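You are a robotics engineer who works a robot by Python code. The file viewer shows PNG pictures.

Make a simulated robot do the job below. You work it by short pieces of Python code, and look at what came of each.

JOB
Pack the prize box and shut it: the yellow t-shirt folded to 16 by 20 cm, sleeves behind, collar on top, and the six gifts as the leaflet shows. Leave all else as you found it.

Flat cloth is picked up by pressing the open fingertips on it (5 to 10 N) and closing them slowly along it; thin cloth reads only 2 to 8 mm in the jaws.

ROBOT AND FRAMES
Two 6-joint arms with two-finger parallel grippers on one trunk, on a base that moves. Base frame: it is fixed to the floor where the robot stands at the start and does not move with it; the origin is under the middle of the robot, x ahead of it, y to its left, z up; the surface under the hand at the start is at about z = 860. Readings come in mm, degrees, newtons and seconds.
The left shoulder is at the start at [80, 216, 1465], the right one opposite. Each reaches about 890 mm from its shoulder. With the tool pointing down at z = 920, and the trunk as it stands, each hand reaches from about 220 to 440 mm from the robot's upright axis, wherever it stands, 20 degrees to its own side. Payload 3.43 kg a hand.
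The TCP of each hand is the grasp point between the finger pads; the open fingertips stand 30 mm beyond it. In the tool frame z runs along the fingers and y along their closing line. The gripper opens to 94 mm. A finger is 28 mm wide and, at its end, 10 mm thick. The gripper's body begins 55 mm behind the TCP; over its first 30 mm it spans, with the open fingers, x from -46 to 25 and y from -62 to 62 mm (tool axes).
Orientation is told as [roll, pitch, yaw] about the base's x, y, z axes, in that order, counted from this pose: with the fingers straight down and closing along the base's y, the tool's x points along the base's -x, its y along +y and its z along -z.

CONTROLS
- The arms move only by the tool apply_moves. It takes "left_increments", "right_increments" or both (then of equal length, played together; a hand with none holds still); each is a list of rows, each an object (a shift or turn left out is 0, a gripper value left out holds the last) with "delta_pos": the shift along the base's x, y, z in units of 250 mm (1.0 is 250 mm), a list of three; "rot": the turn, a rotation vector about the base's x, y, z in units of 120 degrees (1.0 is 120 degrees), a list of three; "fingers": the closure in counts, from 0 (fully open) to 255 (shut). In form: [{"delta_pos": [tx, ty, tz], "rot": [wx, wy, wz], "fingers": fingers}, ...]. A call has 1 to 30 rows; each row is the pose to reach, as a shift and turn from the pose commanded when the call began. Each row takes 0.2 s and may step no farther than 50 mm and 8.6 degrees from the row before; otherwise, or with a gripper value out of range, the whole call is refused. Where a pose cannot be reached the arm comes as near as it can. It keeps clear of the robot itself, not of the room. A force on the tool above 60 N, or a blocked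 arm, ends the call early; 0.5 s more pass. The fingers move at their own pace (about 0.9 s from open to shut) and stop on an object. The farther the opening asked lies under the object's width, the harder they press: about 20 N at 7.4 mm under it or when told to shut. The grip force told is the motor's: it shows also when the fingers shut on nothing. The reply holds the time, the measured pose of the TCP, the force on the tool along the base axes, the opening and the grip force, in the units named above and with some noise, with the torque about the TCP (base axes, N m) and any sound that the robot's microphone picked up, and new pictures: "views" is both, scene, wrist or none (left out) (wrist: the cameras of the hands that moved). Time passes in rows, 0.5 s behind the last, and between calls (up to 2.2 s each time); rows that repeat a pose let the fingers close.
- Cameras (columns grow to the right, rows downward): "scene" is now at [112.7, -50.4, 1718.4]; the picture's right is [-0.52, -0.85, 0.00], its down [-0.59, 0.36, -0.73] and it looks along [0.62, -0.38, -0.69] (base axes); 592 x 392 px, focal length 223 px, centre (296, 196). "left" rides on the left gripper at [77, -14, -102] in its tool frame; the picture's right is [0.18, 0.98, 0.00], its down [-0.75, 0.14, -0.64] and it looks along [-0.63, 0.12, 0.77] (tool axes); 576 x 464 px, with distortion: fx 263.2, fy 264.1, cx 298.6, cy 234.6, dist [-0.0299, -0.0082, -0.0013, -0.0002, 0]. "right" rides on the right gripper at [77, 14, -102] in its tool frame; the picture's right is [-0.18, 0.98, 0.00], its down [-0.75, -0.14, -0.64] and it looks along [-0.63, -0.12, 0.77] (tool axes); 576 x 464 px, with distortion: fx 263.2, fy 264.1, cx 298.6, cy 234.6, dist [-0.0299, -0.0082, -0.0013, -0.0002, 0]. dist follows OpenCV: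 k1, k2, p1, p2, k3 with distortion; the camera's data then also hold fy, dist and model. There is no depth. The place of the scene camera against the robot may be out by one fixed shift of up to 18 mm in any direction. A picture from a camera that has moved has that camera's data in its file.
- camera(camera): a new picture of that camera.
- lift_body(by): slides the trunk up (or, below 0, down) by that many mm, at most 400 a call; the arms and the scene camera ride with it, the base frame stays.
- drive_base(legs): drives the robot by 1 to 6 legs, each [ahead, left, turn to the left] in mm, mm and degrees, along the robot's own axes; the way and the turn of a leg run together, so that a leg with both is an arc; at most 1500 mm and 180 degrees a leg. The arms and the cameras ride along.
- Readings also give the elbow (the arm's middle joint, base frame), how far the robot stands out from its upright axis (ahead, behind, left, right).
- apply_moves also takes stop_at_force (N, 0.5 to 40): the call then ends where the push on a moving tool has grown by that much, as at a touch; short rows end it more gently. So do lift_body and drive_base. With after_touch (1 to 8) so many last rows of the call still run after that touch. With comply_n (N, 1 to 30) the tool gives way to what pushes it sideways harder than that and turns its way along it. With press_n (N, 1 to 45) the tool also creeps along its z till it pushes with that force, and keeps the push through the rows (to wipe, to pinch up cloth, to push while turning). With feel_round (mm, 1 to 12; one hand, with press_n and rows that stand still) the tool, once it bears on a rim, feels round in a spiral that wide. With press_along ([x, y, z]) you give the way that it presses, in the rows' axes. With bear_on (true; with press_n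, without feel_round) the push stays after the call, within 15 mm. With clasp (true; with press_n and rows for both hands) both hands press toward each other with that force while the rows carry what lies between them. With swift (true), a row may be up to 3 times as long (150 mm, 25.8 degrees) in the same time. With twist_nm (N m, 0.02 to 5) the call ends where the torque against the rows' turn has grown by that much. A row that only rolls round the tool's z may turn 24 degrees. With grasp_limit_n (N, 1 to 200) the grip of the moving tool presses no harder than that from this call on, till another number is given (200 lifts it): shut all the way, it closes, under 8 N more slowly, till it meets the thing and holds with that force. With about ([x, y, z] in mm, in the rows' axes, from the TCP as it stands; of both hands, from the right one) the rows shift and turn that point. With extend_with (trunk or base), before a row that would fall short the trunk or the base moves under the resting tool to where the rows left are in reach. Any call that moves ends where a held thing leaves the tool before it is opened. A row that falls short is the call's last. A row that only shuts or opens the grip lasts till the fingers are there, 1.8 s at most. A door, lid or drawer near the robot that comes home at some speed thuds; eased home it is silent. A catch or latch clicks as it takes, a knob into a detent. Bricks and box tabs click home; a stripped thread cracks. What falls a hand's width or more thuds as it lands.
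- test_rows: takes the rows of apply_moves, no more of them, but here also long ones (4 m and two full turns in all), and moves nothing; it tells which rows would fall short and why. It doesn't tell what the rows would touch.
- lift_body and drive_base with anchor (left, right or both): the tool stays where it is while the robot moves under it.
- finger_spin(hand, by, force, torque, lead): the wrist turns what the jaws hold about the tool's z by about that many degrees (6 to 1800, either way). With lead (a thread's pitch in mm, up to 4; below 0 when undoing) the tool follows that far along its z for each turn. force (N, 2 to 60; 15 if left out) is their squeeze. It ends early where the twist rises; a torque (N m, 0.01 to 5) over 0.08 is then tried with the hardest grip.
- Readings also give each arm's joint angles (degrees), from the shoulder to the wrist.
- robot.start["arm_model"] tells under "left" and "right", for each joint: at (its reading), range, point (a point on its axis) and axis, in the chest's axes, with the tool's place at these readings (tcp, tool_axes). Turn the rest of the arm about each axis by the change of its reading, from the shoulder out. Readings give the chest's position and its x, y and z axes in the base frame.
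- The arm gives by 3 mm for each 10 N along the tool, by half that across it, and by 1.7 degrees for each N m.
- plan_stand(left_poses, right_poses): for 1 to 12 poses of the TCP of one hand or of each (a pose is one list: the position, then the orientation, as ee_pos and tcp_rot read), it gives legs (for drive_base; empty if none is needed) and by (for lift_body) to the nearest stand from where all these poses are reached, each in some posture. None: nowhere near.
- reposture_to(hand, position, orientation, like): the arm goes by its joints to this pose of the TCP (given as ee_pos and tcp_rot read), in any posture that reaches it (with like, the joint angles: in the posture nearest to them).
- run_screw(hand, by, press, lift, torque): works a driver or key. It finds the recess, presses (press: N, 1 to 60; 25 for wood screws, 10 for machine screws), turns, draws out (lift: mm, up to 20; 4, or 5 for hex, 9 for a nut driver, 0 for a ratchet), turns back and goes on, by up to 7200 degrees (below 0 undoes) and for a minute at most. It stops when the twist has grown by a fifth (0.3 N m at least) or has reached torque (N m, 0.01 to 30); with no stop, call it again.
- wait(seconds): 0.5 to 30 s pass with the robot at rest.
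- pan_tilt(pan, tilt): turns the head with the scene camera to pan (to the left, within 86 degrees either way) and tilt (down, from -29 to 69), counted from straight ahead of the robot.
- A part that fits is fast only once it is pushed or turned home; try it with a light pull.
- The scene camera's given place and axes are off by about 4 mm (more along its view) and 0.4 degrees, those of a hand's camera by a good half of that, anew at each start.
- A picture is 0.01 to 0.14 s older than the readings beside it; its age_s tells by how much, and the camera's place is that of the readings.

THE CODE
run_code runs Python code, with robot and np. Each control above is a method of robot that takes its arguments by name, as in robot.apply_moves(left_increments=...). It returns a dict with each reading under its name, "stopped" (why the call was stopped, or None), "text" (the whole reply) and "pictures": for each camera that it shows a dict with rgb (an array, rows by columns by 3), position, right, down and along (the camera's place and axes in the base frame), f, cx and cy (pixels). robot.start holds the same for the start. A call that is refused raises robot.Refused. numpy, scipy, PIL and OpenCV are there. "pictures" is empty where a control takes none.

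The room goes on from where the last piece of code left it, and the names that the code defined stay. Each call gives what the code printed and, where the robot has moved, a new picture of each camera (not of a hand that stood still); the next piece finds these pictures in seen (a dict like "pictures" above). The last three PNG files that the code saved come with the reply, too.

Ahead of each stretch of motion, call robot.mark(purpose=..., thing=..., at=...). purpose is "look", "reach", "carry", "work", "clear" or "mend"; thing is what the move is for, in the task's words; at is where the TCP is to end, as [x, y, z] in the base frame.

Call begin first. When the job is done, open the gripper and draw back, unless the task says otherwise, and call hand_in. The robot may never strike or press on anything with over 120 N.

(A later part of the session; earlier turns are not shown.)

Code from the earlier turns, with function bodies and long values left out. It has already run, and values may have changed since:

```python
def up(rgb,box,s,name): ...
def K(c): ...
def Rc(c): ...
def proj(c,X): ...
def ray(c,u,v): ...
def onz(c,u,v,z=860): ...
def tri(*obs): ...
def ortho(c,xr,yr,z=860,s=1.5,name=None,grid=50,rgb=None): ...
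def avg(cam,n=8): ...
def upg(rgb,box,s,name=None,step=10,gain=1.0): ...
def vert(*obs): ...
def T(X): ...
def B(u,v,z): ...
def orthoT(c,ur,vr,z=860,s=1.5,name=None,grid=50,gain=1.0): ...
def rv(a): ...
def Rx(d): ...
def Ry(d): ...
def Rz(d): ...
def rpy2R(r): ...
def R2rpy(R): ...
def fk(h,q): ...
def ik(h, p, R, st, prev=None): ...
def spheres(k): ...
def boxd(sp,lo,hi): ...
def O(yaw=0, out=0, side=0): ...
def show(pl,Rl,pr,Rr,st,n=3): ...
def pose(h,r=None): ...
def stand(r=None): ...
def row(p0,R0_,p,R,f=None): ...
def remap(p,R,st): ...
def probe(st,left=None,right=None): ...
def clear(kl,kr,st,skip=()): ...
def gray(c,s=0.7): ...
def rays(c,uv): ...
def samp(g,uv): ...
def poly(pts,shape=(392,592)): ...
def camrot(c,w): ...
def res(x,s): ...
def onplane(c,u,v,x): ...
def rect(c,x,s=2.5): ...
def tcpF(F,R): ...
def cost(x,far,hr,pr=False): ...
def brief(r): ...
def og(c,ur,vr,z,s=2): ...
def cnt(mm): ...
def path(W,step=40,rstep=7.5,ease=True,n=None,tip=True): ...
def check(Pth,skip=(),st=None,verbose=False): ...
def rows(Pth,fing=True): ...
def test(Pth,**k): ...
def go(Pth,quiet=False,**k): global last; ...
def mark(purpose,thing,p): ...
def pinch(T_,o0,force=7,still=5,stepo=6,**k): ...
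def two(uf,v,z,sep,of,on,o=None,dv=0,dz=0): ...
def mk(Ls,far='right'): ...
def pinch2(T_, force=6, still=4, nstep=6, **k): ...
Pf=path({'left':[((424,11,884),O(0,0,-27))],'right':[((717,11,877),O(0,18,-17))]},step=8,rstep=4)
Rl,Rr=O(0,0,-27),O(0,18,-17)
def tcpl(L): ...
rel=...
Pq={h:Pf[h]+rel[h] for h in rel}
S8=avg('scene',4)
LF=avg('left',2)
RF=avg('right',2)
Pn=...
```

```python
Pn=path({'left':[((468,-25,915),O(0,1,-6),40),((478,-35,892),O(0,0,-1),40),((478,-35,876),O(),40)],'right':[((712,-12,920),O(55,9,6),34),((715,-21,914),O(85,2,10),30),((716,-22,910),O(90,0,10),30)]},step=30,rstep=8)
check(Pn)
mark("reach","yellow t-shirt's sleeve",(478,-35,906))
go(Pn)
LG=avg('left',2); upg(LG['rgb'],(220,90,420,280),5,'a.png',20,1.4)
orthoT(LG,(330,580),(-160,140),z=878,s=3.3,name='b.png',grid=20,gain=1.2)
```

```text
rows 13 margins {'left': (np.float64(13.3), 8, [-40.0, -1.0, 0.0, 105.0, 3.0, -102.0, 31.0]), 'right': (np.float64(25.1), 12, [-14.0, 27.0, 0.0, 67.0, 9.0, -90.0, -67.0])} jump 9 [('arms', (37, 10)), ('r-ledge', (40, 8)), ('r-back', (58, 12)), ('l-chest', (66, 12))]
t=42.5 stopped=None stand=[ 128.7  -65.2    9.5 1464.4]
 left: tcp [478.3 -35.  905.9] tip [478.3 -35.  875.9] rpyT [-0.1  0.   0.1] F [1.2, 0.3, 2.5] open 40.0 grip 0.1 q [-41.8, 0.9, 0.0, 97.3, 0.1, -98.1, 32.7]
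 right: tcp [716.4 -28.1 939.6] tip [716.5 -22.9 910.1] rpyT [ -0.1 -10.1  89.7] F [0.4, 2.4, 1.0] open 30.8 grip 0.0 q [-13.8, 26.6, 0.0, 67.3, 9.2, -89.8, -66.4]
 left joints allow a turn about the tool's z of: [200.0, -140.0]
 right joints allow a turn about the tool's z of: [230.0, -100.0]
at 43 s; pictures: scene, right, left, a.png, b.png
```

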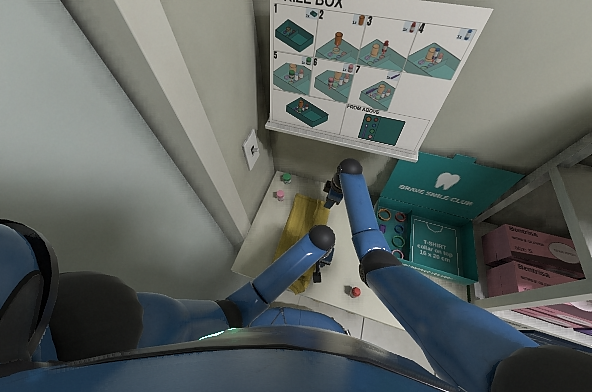

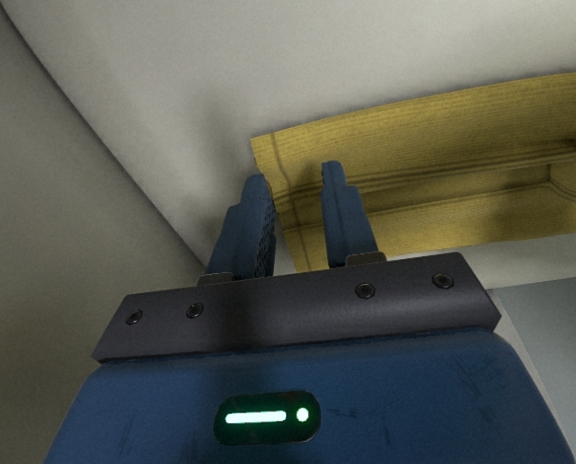

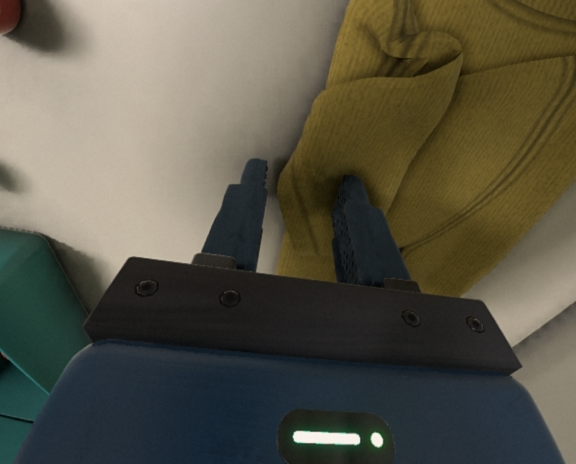

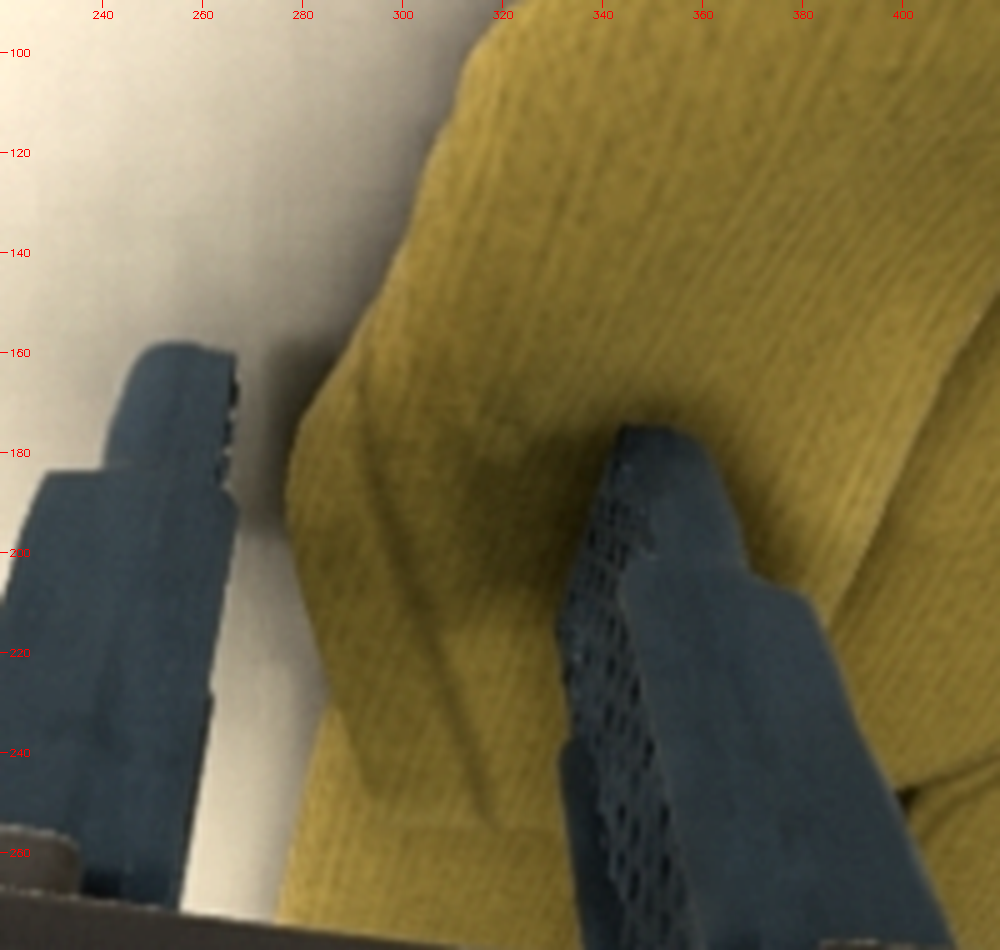

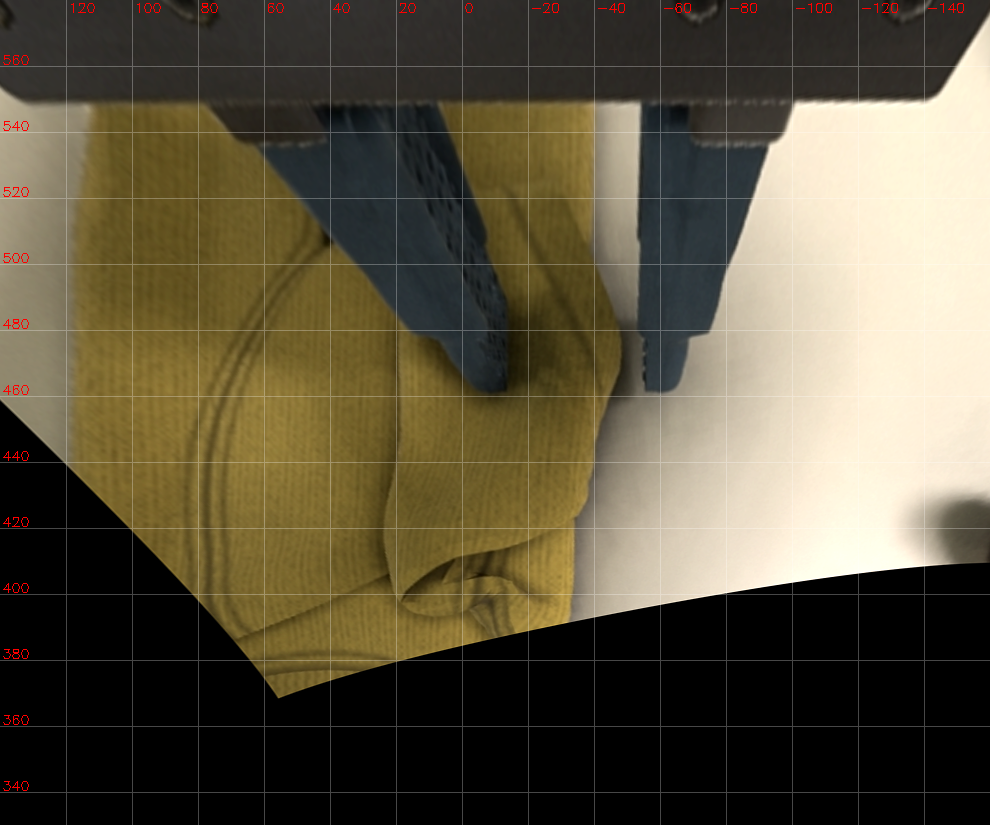

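```python
R_=O()
L=[((478,-35,873),R_,40),((478,-35,873),R_,40)]+[((478,-35+4*t,873+2.5*t),R_,40-34*t if t<1 else 0) for t in np.linspace(0,1,8)[1:]]
L+=[L[-1]]*3+[((478,-30,882),R_,0),((478,-27,892),R_,0),((478,-24,897),R_,0)]
mark("work","yellow t-shirt's sleeve",(478,-24,927))
go({'left':tcpl(L)})
LG=avg('left',2); upg(LG['rgb'],(220,70,420,280),5,'a.png',20,1.4)
```

```text
t=47.8 stopped=None stand=[ 128.8  -65.2    9.5 1464.4]
 left: tcp [478.3 -24.  927.1] tip [478.2 -24.  897.1] rpyT [ 0.1  0.2 -0.3] F [-0.7, -0.1, -0.1] open 4.8 grip 20.0 q [-40.4, 0.3, 0.0, 101.7, 0.0, -102.3, 30.9]
 right: tcp [716.4 -28.1 939.6] tip [716.5 -22.9 910.1] rpyT [ -0.1 -10.1  89.7] F [0.5, 2.3, 1.1] open 30.8 grip 0.1 q [-13.8, 26.6, 0.0, 67.4, 9.2, -89.8, -66.3]
 left joints allow a turn about the tool's z of: [200.0, -140.0]
at 48 s; pictures: scene, left, a.png
```

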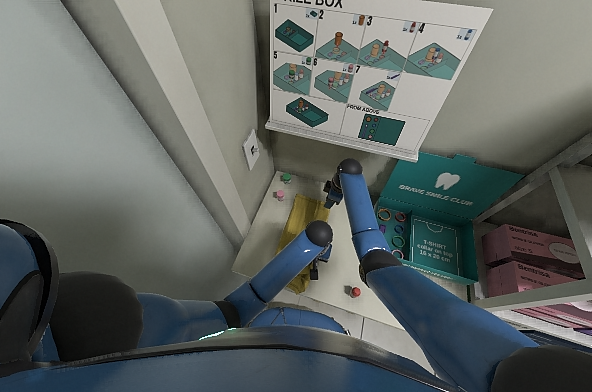

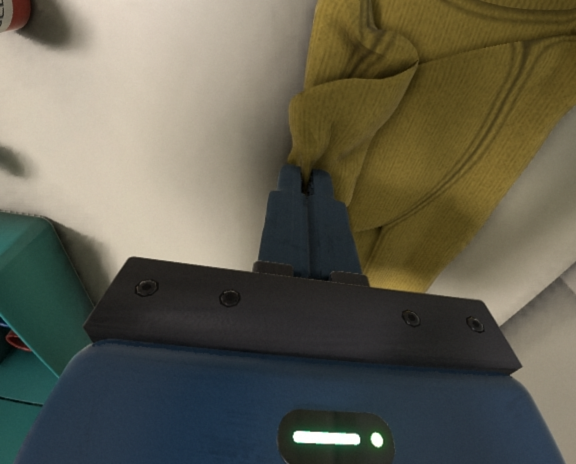

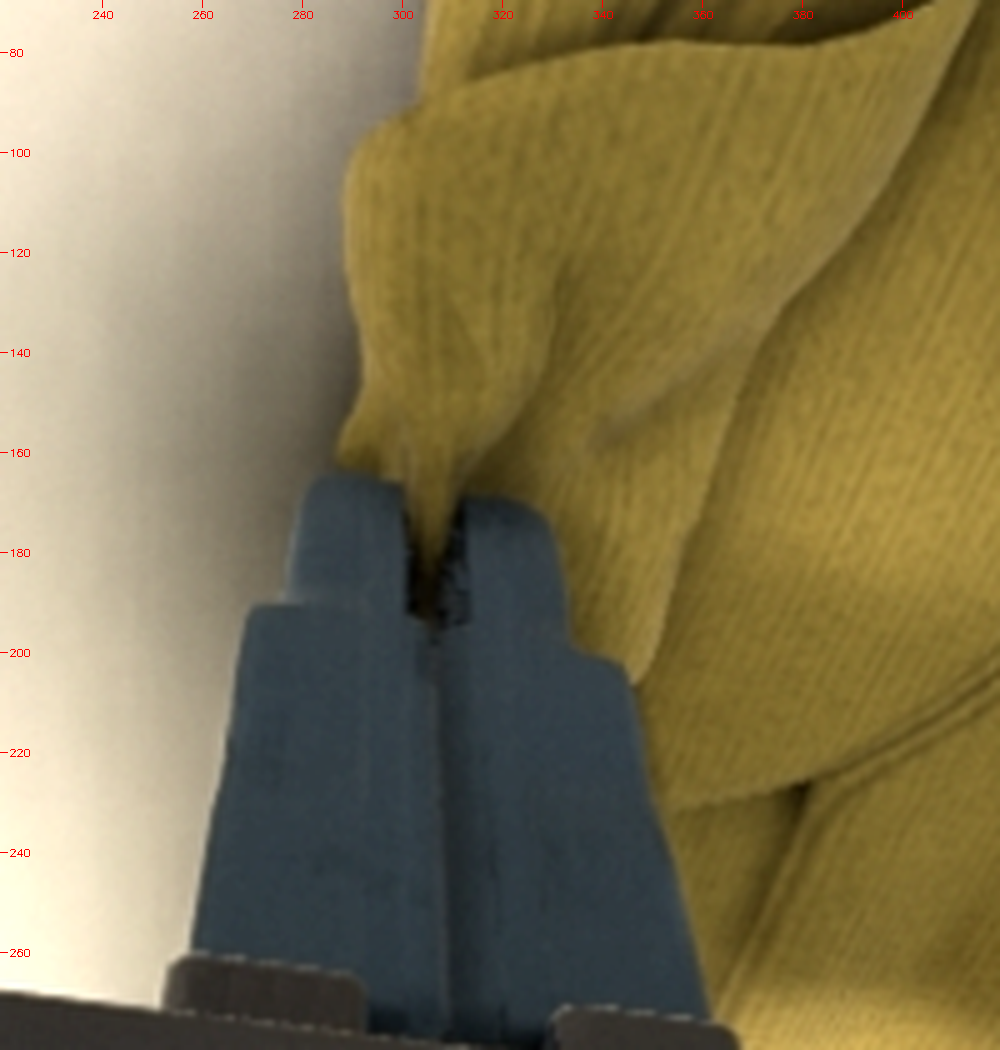

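```python
mark("work","yellow t-shirt's sleeve",(478,24,942))
go(path({'left':[((478,-5,909),O(0,0,-4)),((478,20,913),O(0,0,-9))]},step=12))
LG=avg('left',2); upg(LG['rgb'],(180,40,420,280),4,'a.png',20,1.4)
S8=avg('scene',4); orthoT(S8,(300,880),(-350,300),z=868,s=1.7,name='b.png',gain=1.2)
RG=avg('right',2); upg(RG['rgb'],(376,20,576,280),4,'c.png',20,1.4)
```

```text
t=49.4 stopped=None stand=[ 128.9  -65.2    9.5 1464.4]
 left: tcp [478.2  25.  942.5] tip [478.2  20.3 912.9] rpyT [-8.9  0.   0.1] F [-0.9, 0.6, 1.7] open 4.8 grip 20.2 q [-28.0, -5.0, 0.0, 109.7, 8.6, -101.7, 20.9]
 right: tcp [716.6 -28.  939.2] tip [716.7 -22.7 909.7] rpyT [ -0.1 -10.1  89.7] F [0.4, 1.8, 0.9] open 30.8 grip 0.0 q [-13.8, 26.6, 0.0, 67.3, 9.2, -89.7, -66.3]
 left joints allow a turn about the tool's z of: [190.0, -150.0]
at 50 s; pictures: scene, left, a.png, b.png, c.png
```

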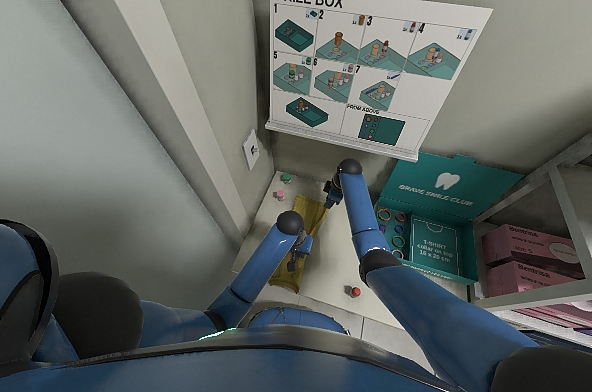

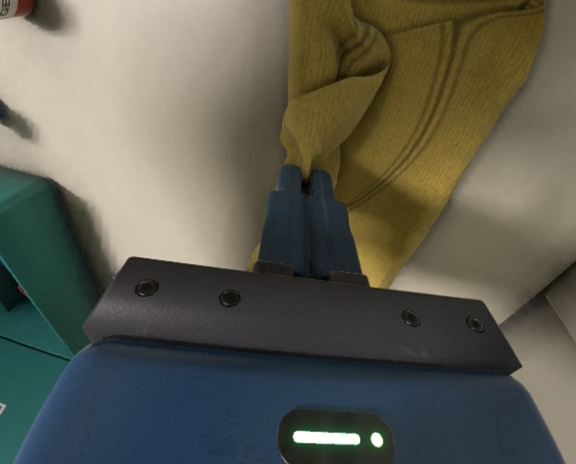

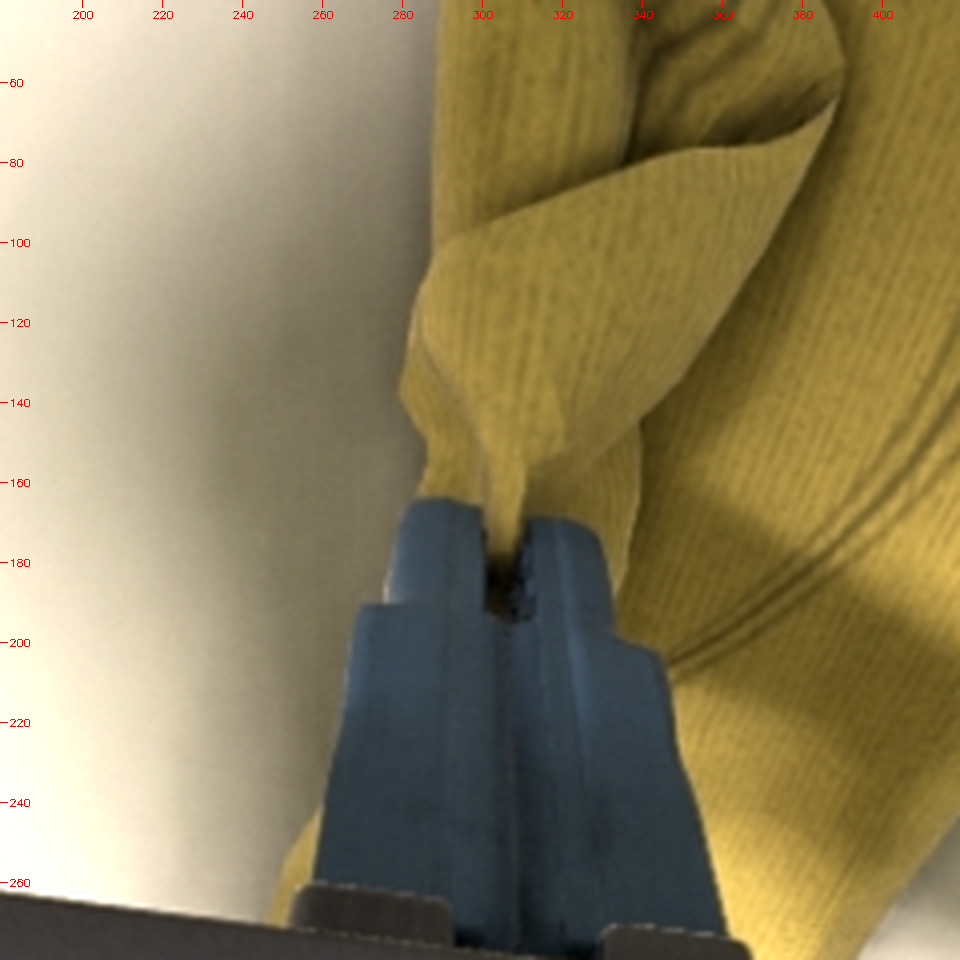

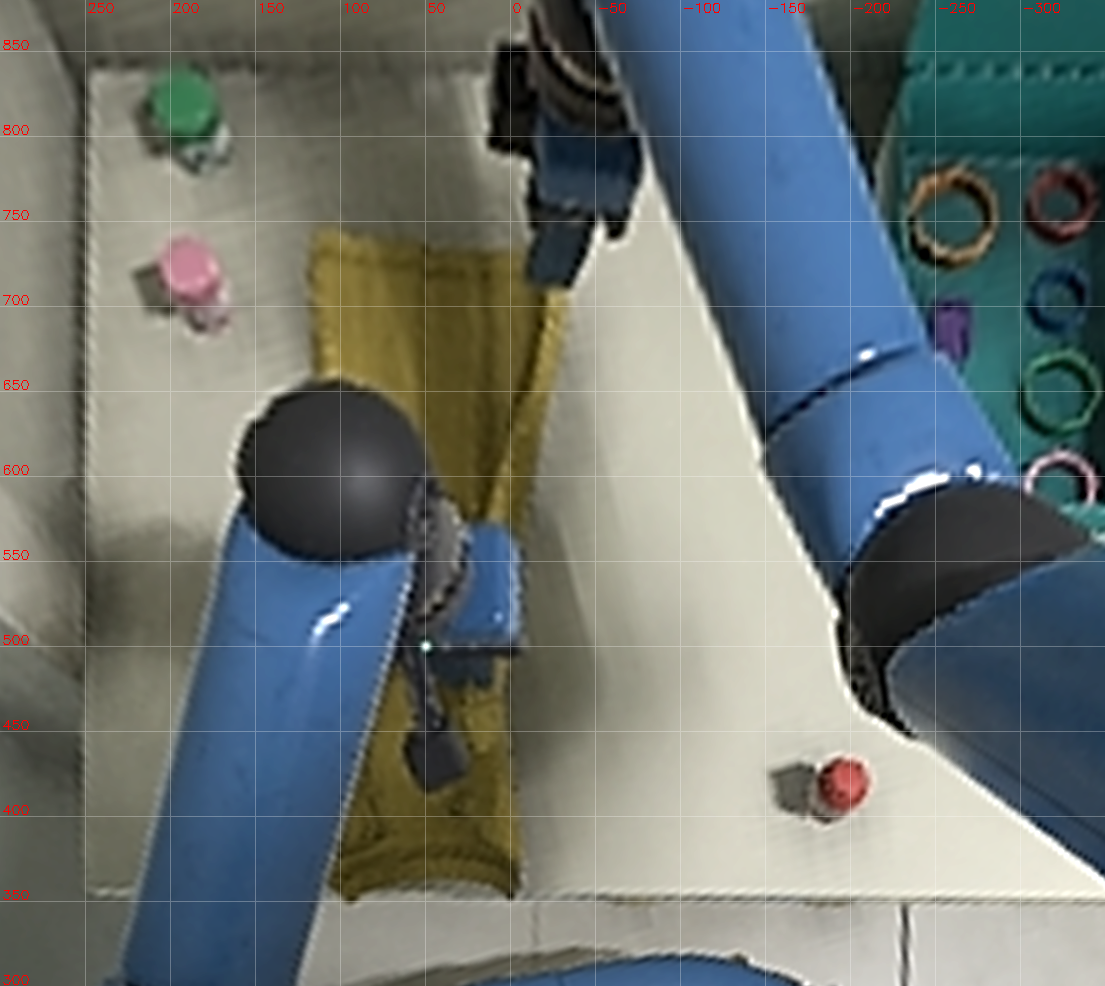

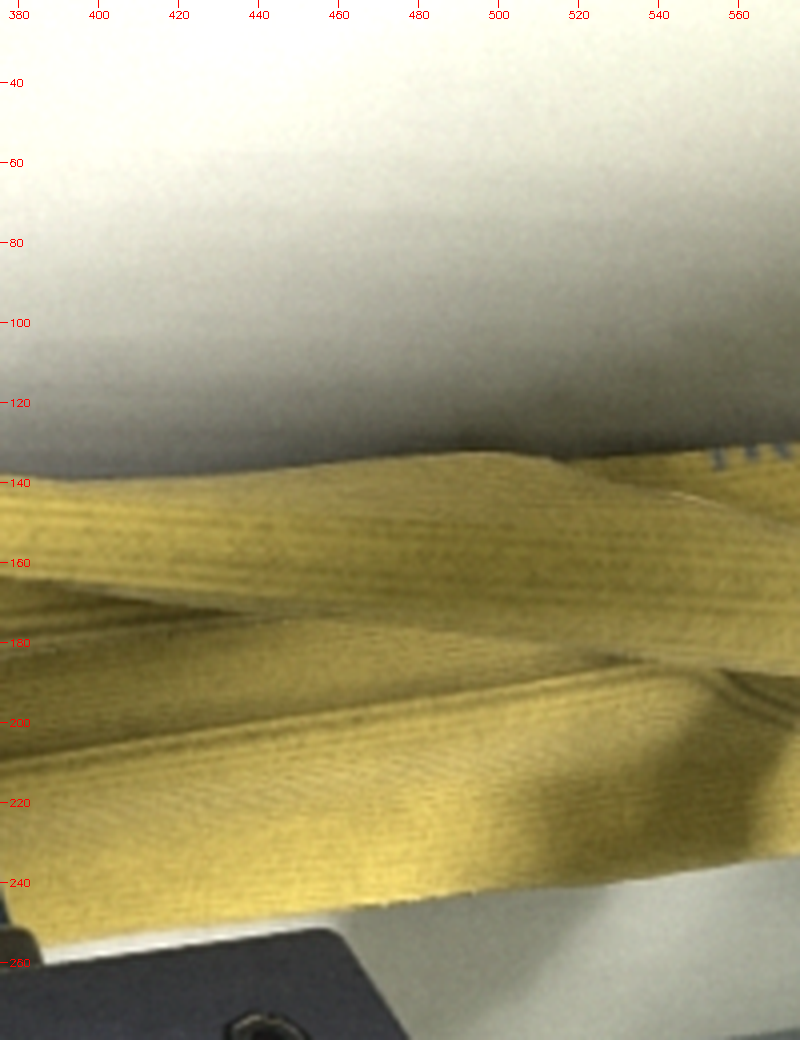

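```python
mark("mend","yellow t-shirt's side fold",(478,-31,904))
Pb=path({'left':[((478,-5,903),O(0,0,-4)),((478,-24,888),O()),((478,-32,874),O())]},step=12)
Pb['left']+=tcpl([((478,-32,874),O(),24),((478,-32,875),O(),24),((478,-32,884),O(),26),((478,-30,905),O(),28),((478,-24,922),O(0,0,-3),30)])
go(Pb)
LG=avg('left',2); upg(LG['rgb'],(180,20,460,280),4,'a.png',20,1.4)
S8=avg('scene',4); orthoT(S8,(300,880),(-350,300),z=868,s=1.7,name='b.png',gain=1.2)
orthoT(LG,(330,620),(-160,140),z=872,s=3.3,name='c.png',grid=20,gain=1.2)
```

```text
t=53.4 stopped=None stand=[ 129.   -65.5    9.5 1464.4]
 left: tcp [477.4 -22.9 951.8] tip [477.3 -24.5 921.8] rpyT [-3.1  0.2  0.2] F [0.2, 0.6, 0.2] open 30.8 grip 0.2 q [-38.7, -0.4, 0.0, 106.9, 2.9, -105.1, 30.4]
 right: tcp [716.7 -28.2 939.2] tip [716.8 -22.9 909.7] rpyT [ -0.1 -10.1  89.6] F [0.7, 1.7, 1.2] open 30.8 grip 0.0 q [-13.8, 26.6, 0.0, 67.3, 9.2, -89.7, -66.3]
 left joints allow a turn about the tool's z of: [200.0, -140.0]
at 53 s; pictures: scene, left, a.png, b.png, c.png
```

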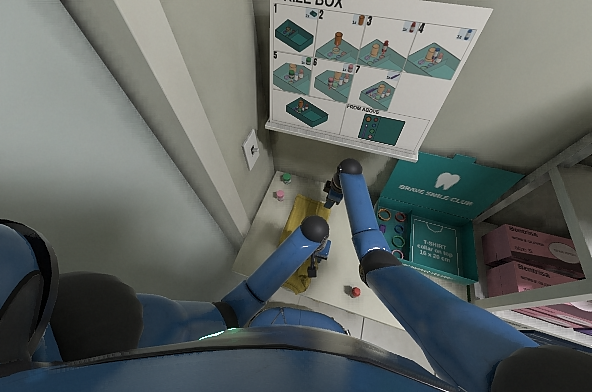

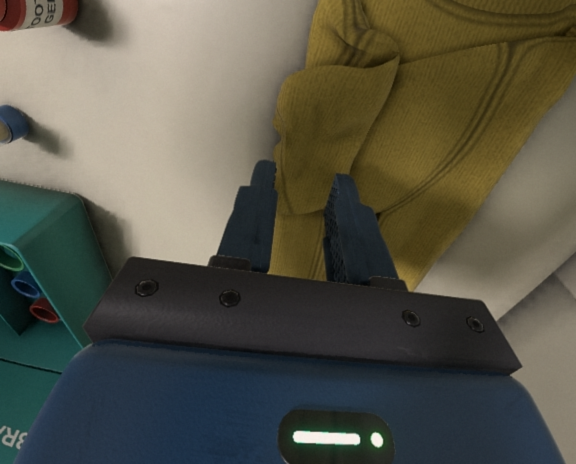

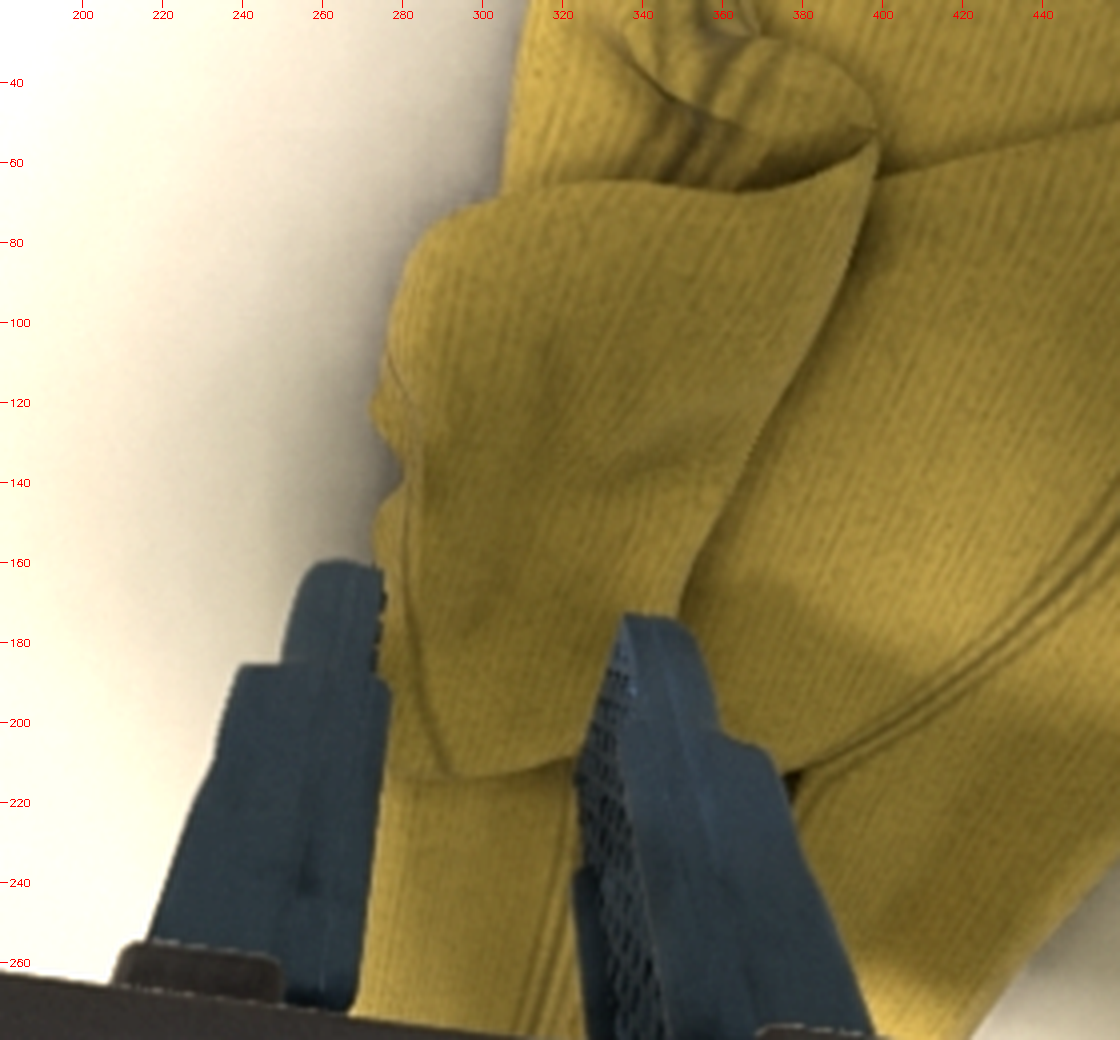

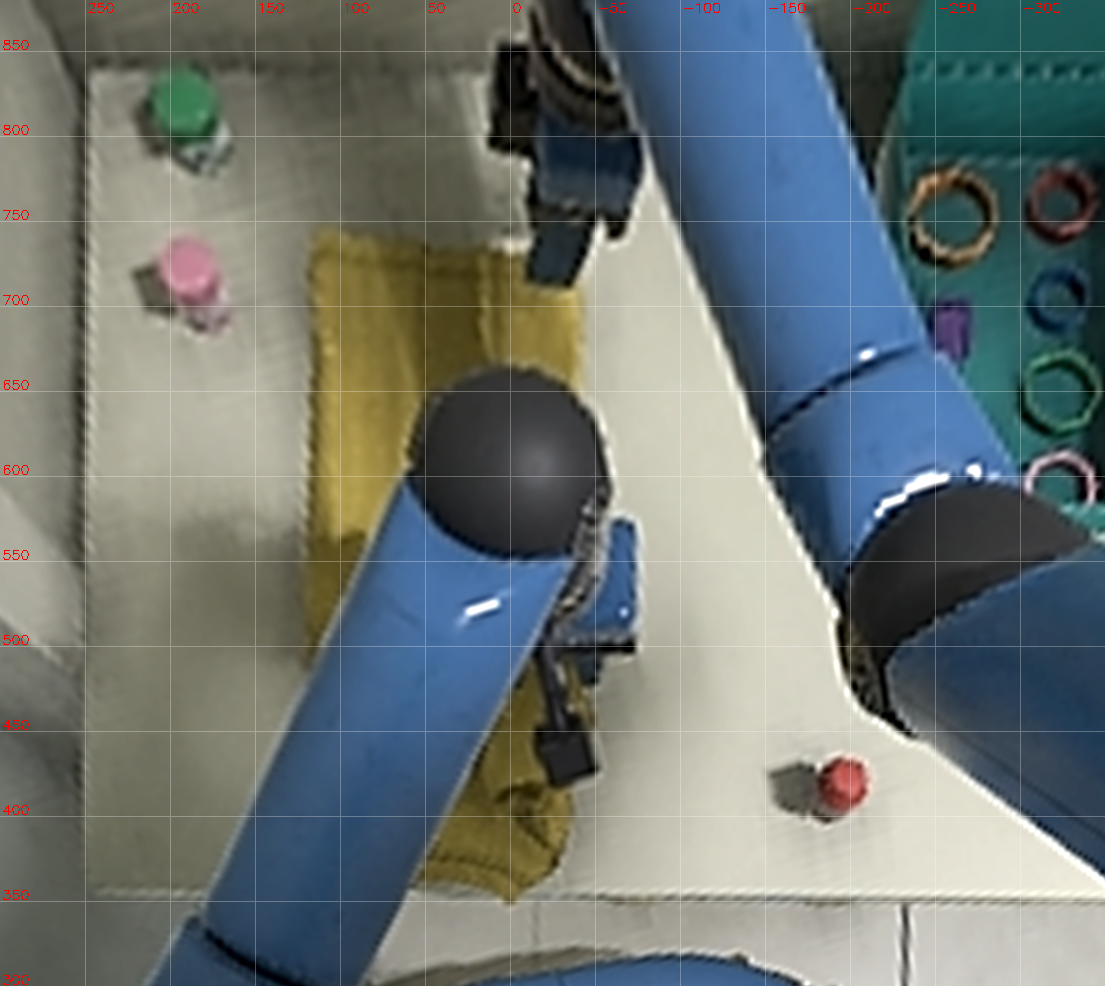

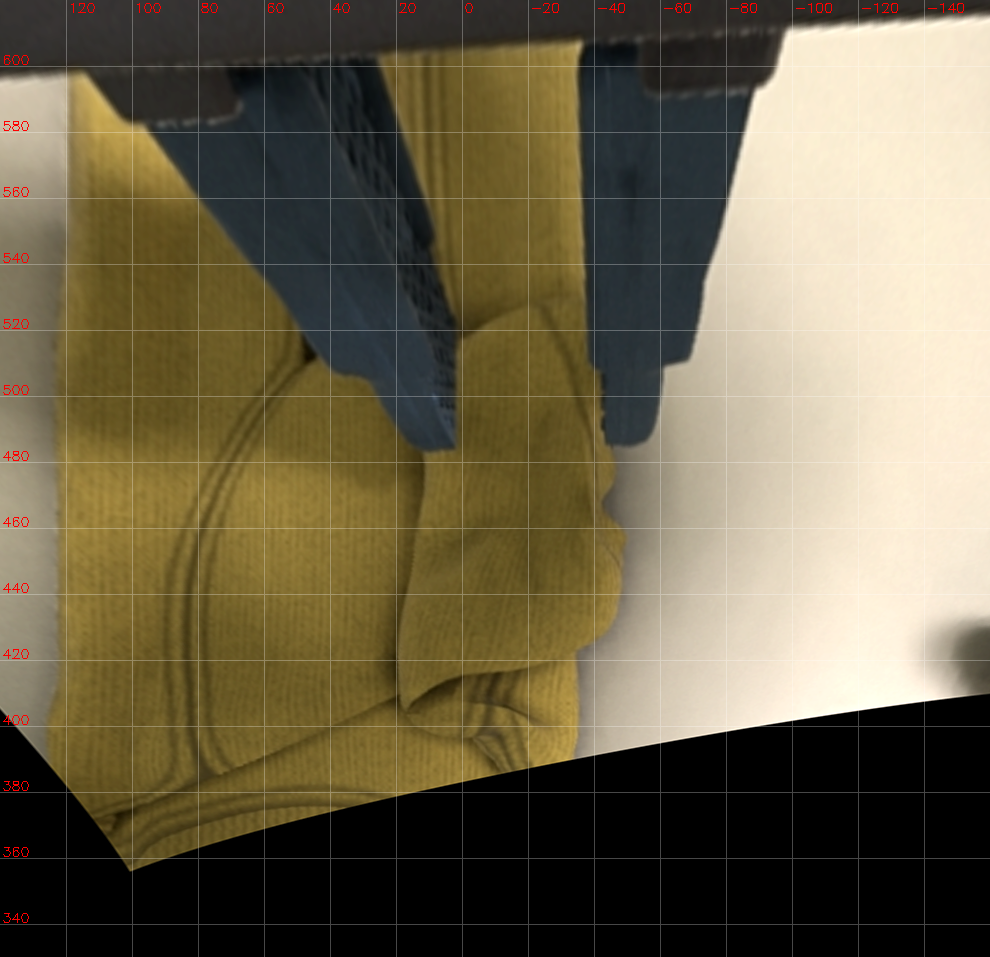

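```python
mark("mend","yellow t-shirt's sleeve",(455,3,920))
Pb=path({'left':[((457,-10,892),O(),30),((455,-9,876.5),O(),30)]},step=20)
go(Pb,quiet=True); LH=avg('left',2); upg(LH['rgb'],(200,40,440,280),4,'a.png',20,1.4)
```

```text
at 55 s; pictures: scene, left, a.png
```

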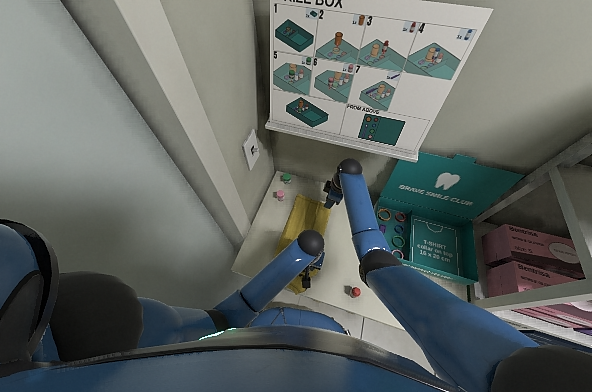

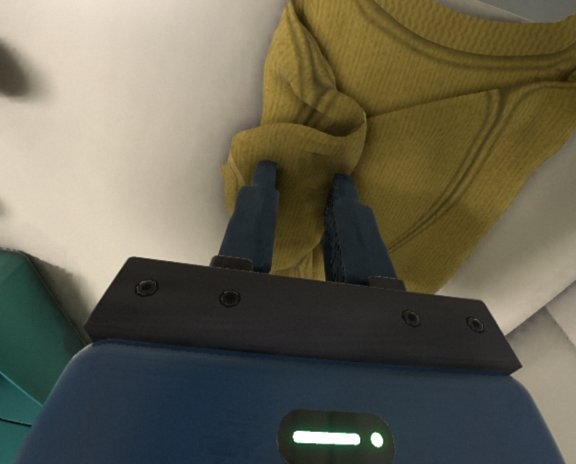

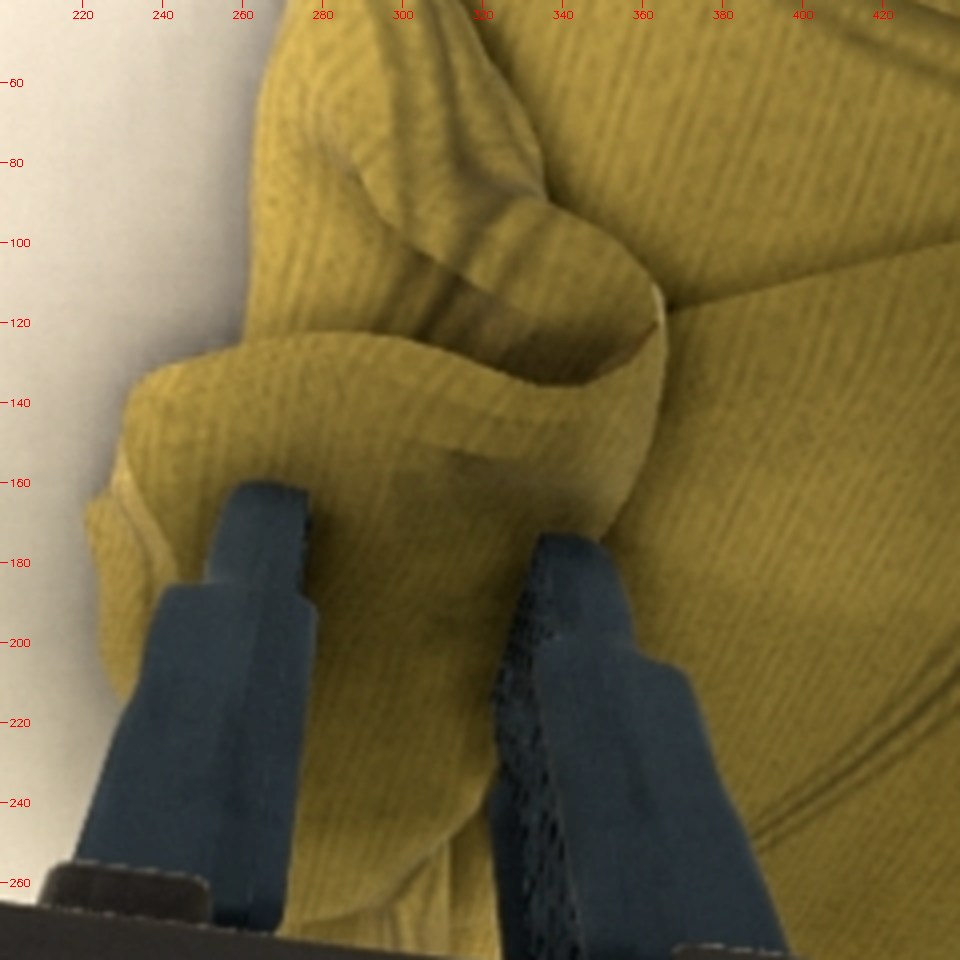

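```python
R_=O()
L=[((455,-9+11*t,878+1.5*t),R_,30-24*t if t<1 else 0) for t in np.linspace(0,1,7)[1:]]
L+=[L[-1]]*3+[((455,4,886),R_,0),((455,8,894),R_,0),((455,10,897),R_,0)]
go({'left':tcpl(L)})
LH=avg('left',2); upg(LH['rgb'],(200,40,440,280),4,'a.png',20,1.4)
orthoT(LH,(330,620),(-160,140),z=872,s=3.3,name='c.png',grid=20,gain=1.2)
```

```text
t=58.1 stopped=None stand=[ 128.8  -65.2    9.5 1464.4]
 left: tcp [454.8   9.6 927.6] tip [454.9   9.6 897.6] rpyT [ 0.  -0.1 -0.2] F [0.3, 0.8, 0.5] open 0.0 grip 15.7 q [-37.4, -5.7, 0.0, 108.2, -0.1, -102.4, 28.0]
 right: tcp [716.5 -28.  939.2] tip [716.6 -22.7 909.7] rpyT [ -0.1 -10.1  89.7] F [0.5, 1.8, 1.2] open 30.8 grip 0.0 q [-13.8, 26.6, 0.0, 67.2, 9.2, -89.7, -66.3]
 left joints allow a turn about the tool's z of: [200.0, -140.0]
at 58 s; pictures: scene, left, a.png, c.png
```

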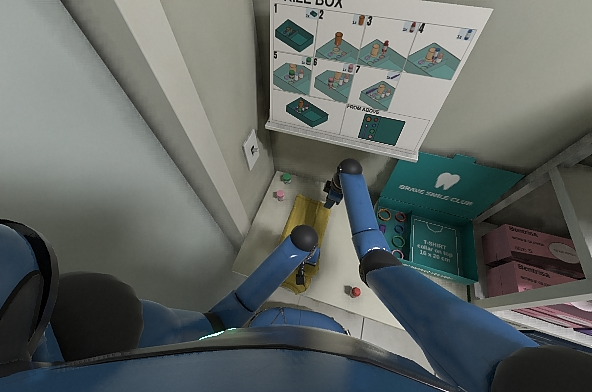

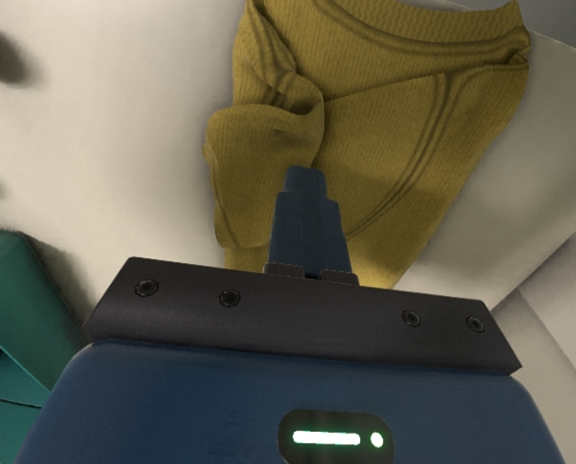

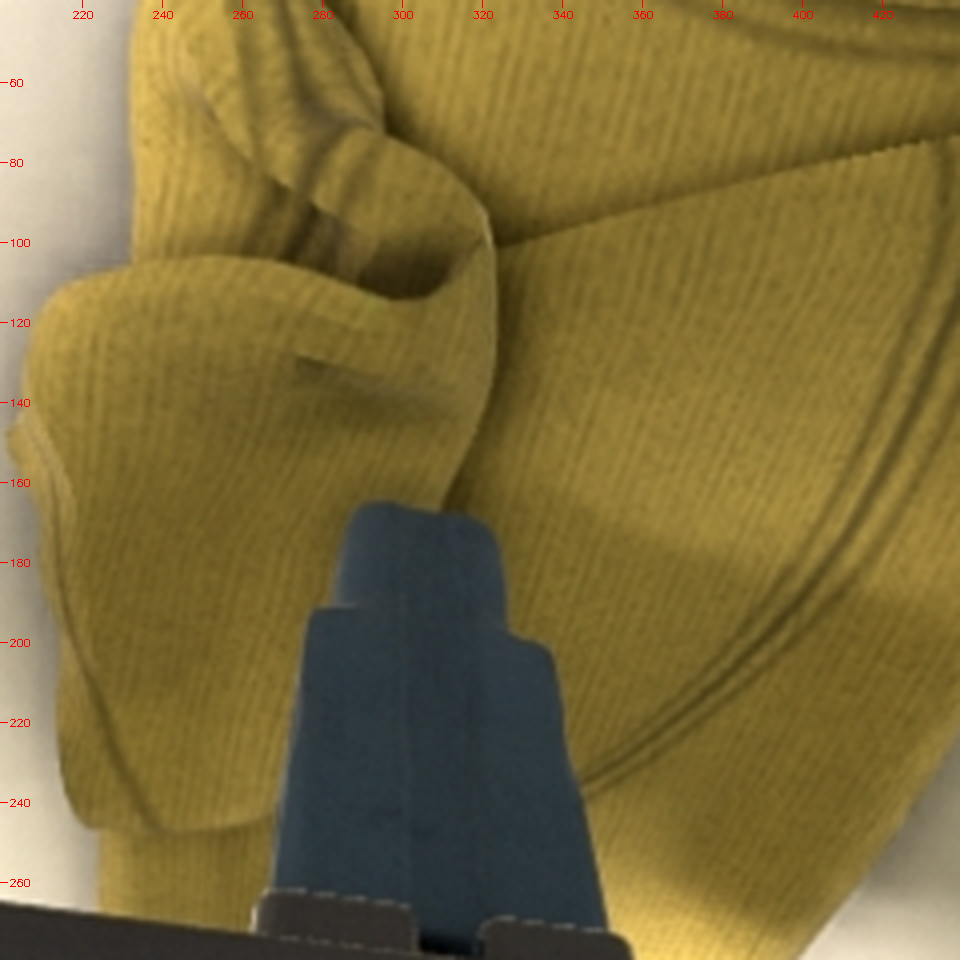

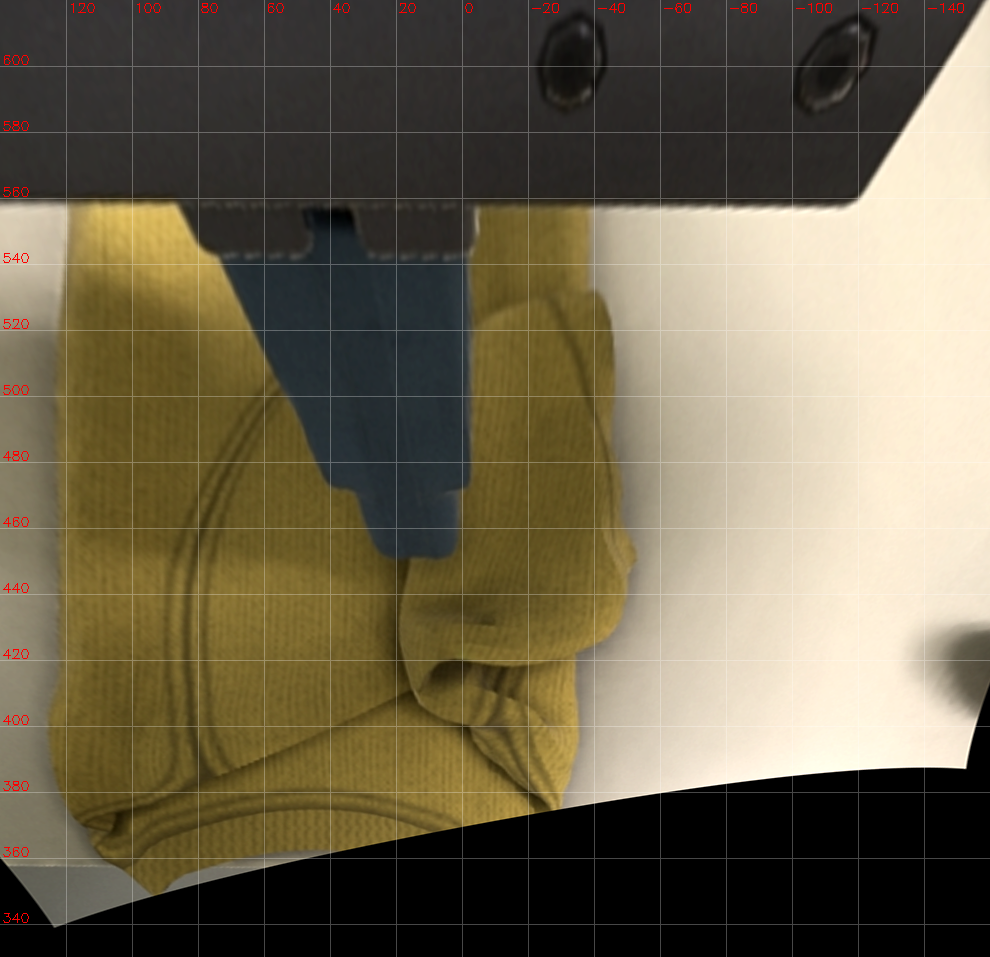

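```python
mark("mend","yellow t-shirt's sleeve",(448,-49,898))
go(path({'left':[((451,-30,900),O(),24),((447,-49,890),O(),24),((447,-49,868.5),O(),24)]},step=18))
LH=avg('left',2); upg(LH['rgb'],(220,70,400,250),5,'a.png',20,1.4)
```

```text
t=59.8 stopped=None stand=[ 128.6  -65.2    9.5 1464.4]
 left: tcp [447.3 -49.  899. ] tip [447.1 -49.1 869. ] rpyT [-0.1  0.3  0.2] F [-0.5, 0.6, 4.1] open 24.0 grip 0.0 q [-46.4, -1.7, 0.0, 98.9, 0.2, -97.4, 37.4]
 right: tcp [716.4 -28.  939.3] tip [716.5 -22.8 909.8] rpyT [ -0.2 -10.1  89.7] F [0.6, 1.7, 1.2] open 30.8 grip 0.2 q [-13.8, 26.6, 0.0, 67.2, 9.2, -89.7, -66.3]
 left joints allow a turn about the tool's z of: [210.0, -130.0]
at 60 s; pictures: scene, left, a.png
```

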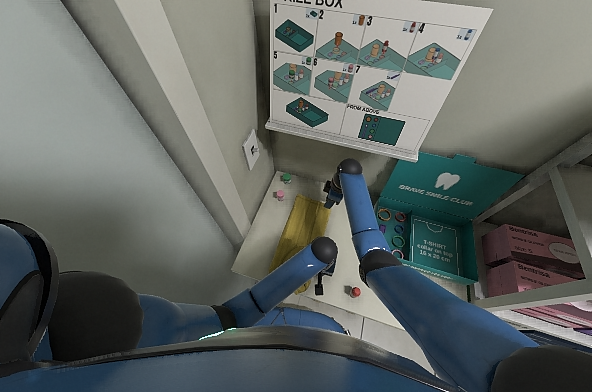

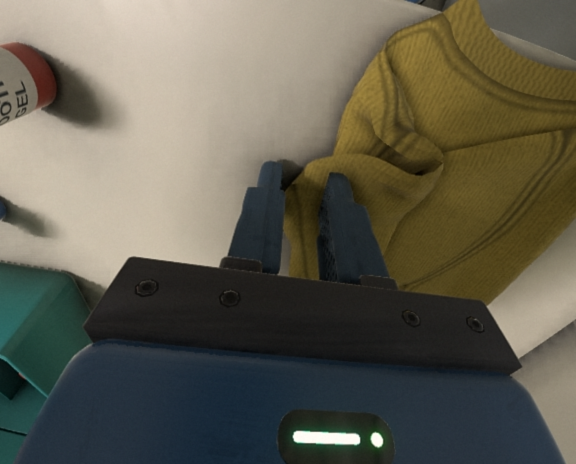

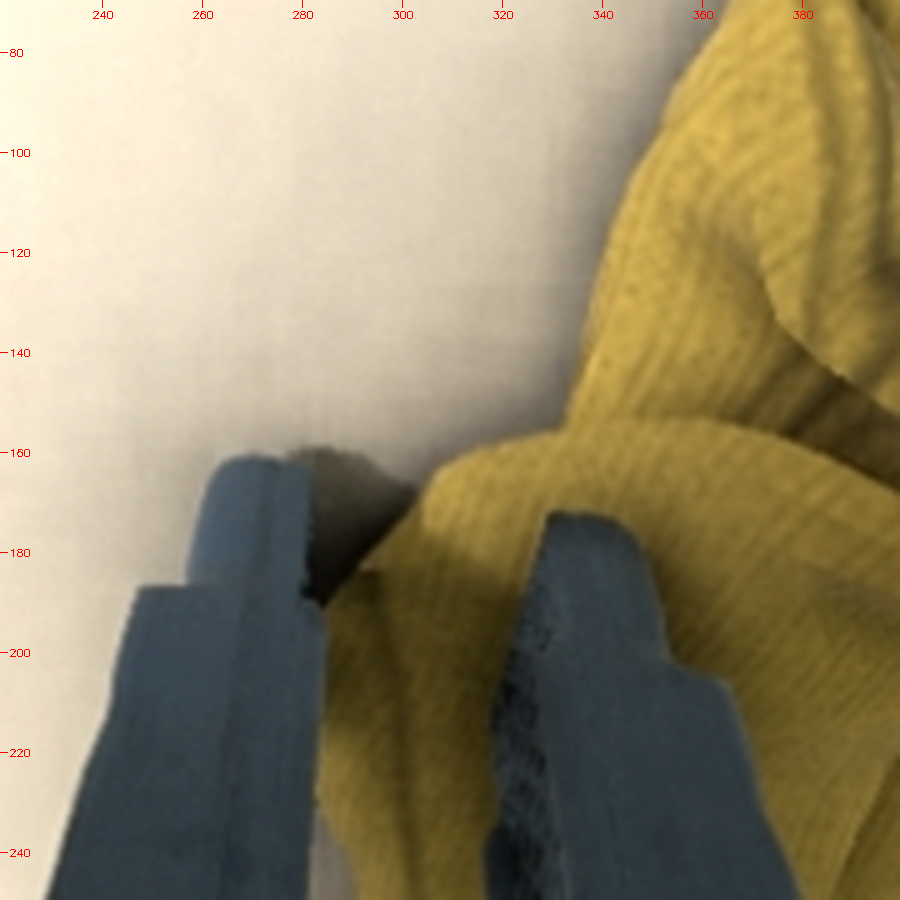

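```python
R_=O()
L=[((447,-49+9*t,868.5),R_,24-18*t if t<1 else 0) for t in np.linspace(0,1,5)[1:]]
L+=[L[-1]]*4+[((447,-40,878),R_,0),((447,-37,890),R_,0),((447,-30,903),R_,0),((447,-26,907),R_,0)]
go({'left':tcpl(L)})
LH=avg('left',2); upg(LH['rgb'],(200,40,440,280),4,'a.png',20,1.4)
orthoT(LH,(330,620),(-160,140),z=872,s=3.3,name='c.png',grid=20,gain=1.2)
```

```text
t=62.4 stopped=None stand=[ 128.7  -65.2    9.5 1464.4]
 left: tcp [446.8 -25.3 936.5] tip [446.8 -25.2 906.5] rpyT [ 0.1 -0.1  0.2] F [-0.1, 0.7, 0.0] open 3.2 grip 20.0 q [-43.5, -3.7, 0.0, 107.7, -0.2, -104.0, 34.4]
 right: tcp [716.5 -27.9 939.3] tip [716.6 -22.6 909.8] rpyT [ -0.1 -10.1  89.7] F [0.5, 1.7, 1.1] open 30.8 grip 0.1 q [-13.8, 26.6, 0.0, 67.3, 9.2, -89.7, -66.3]
 left joints allow a turn about the tool's z of: [200.0, -130.0]
at 62 s; pictures: scene, left, a.png, c.png
```

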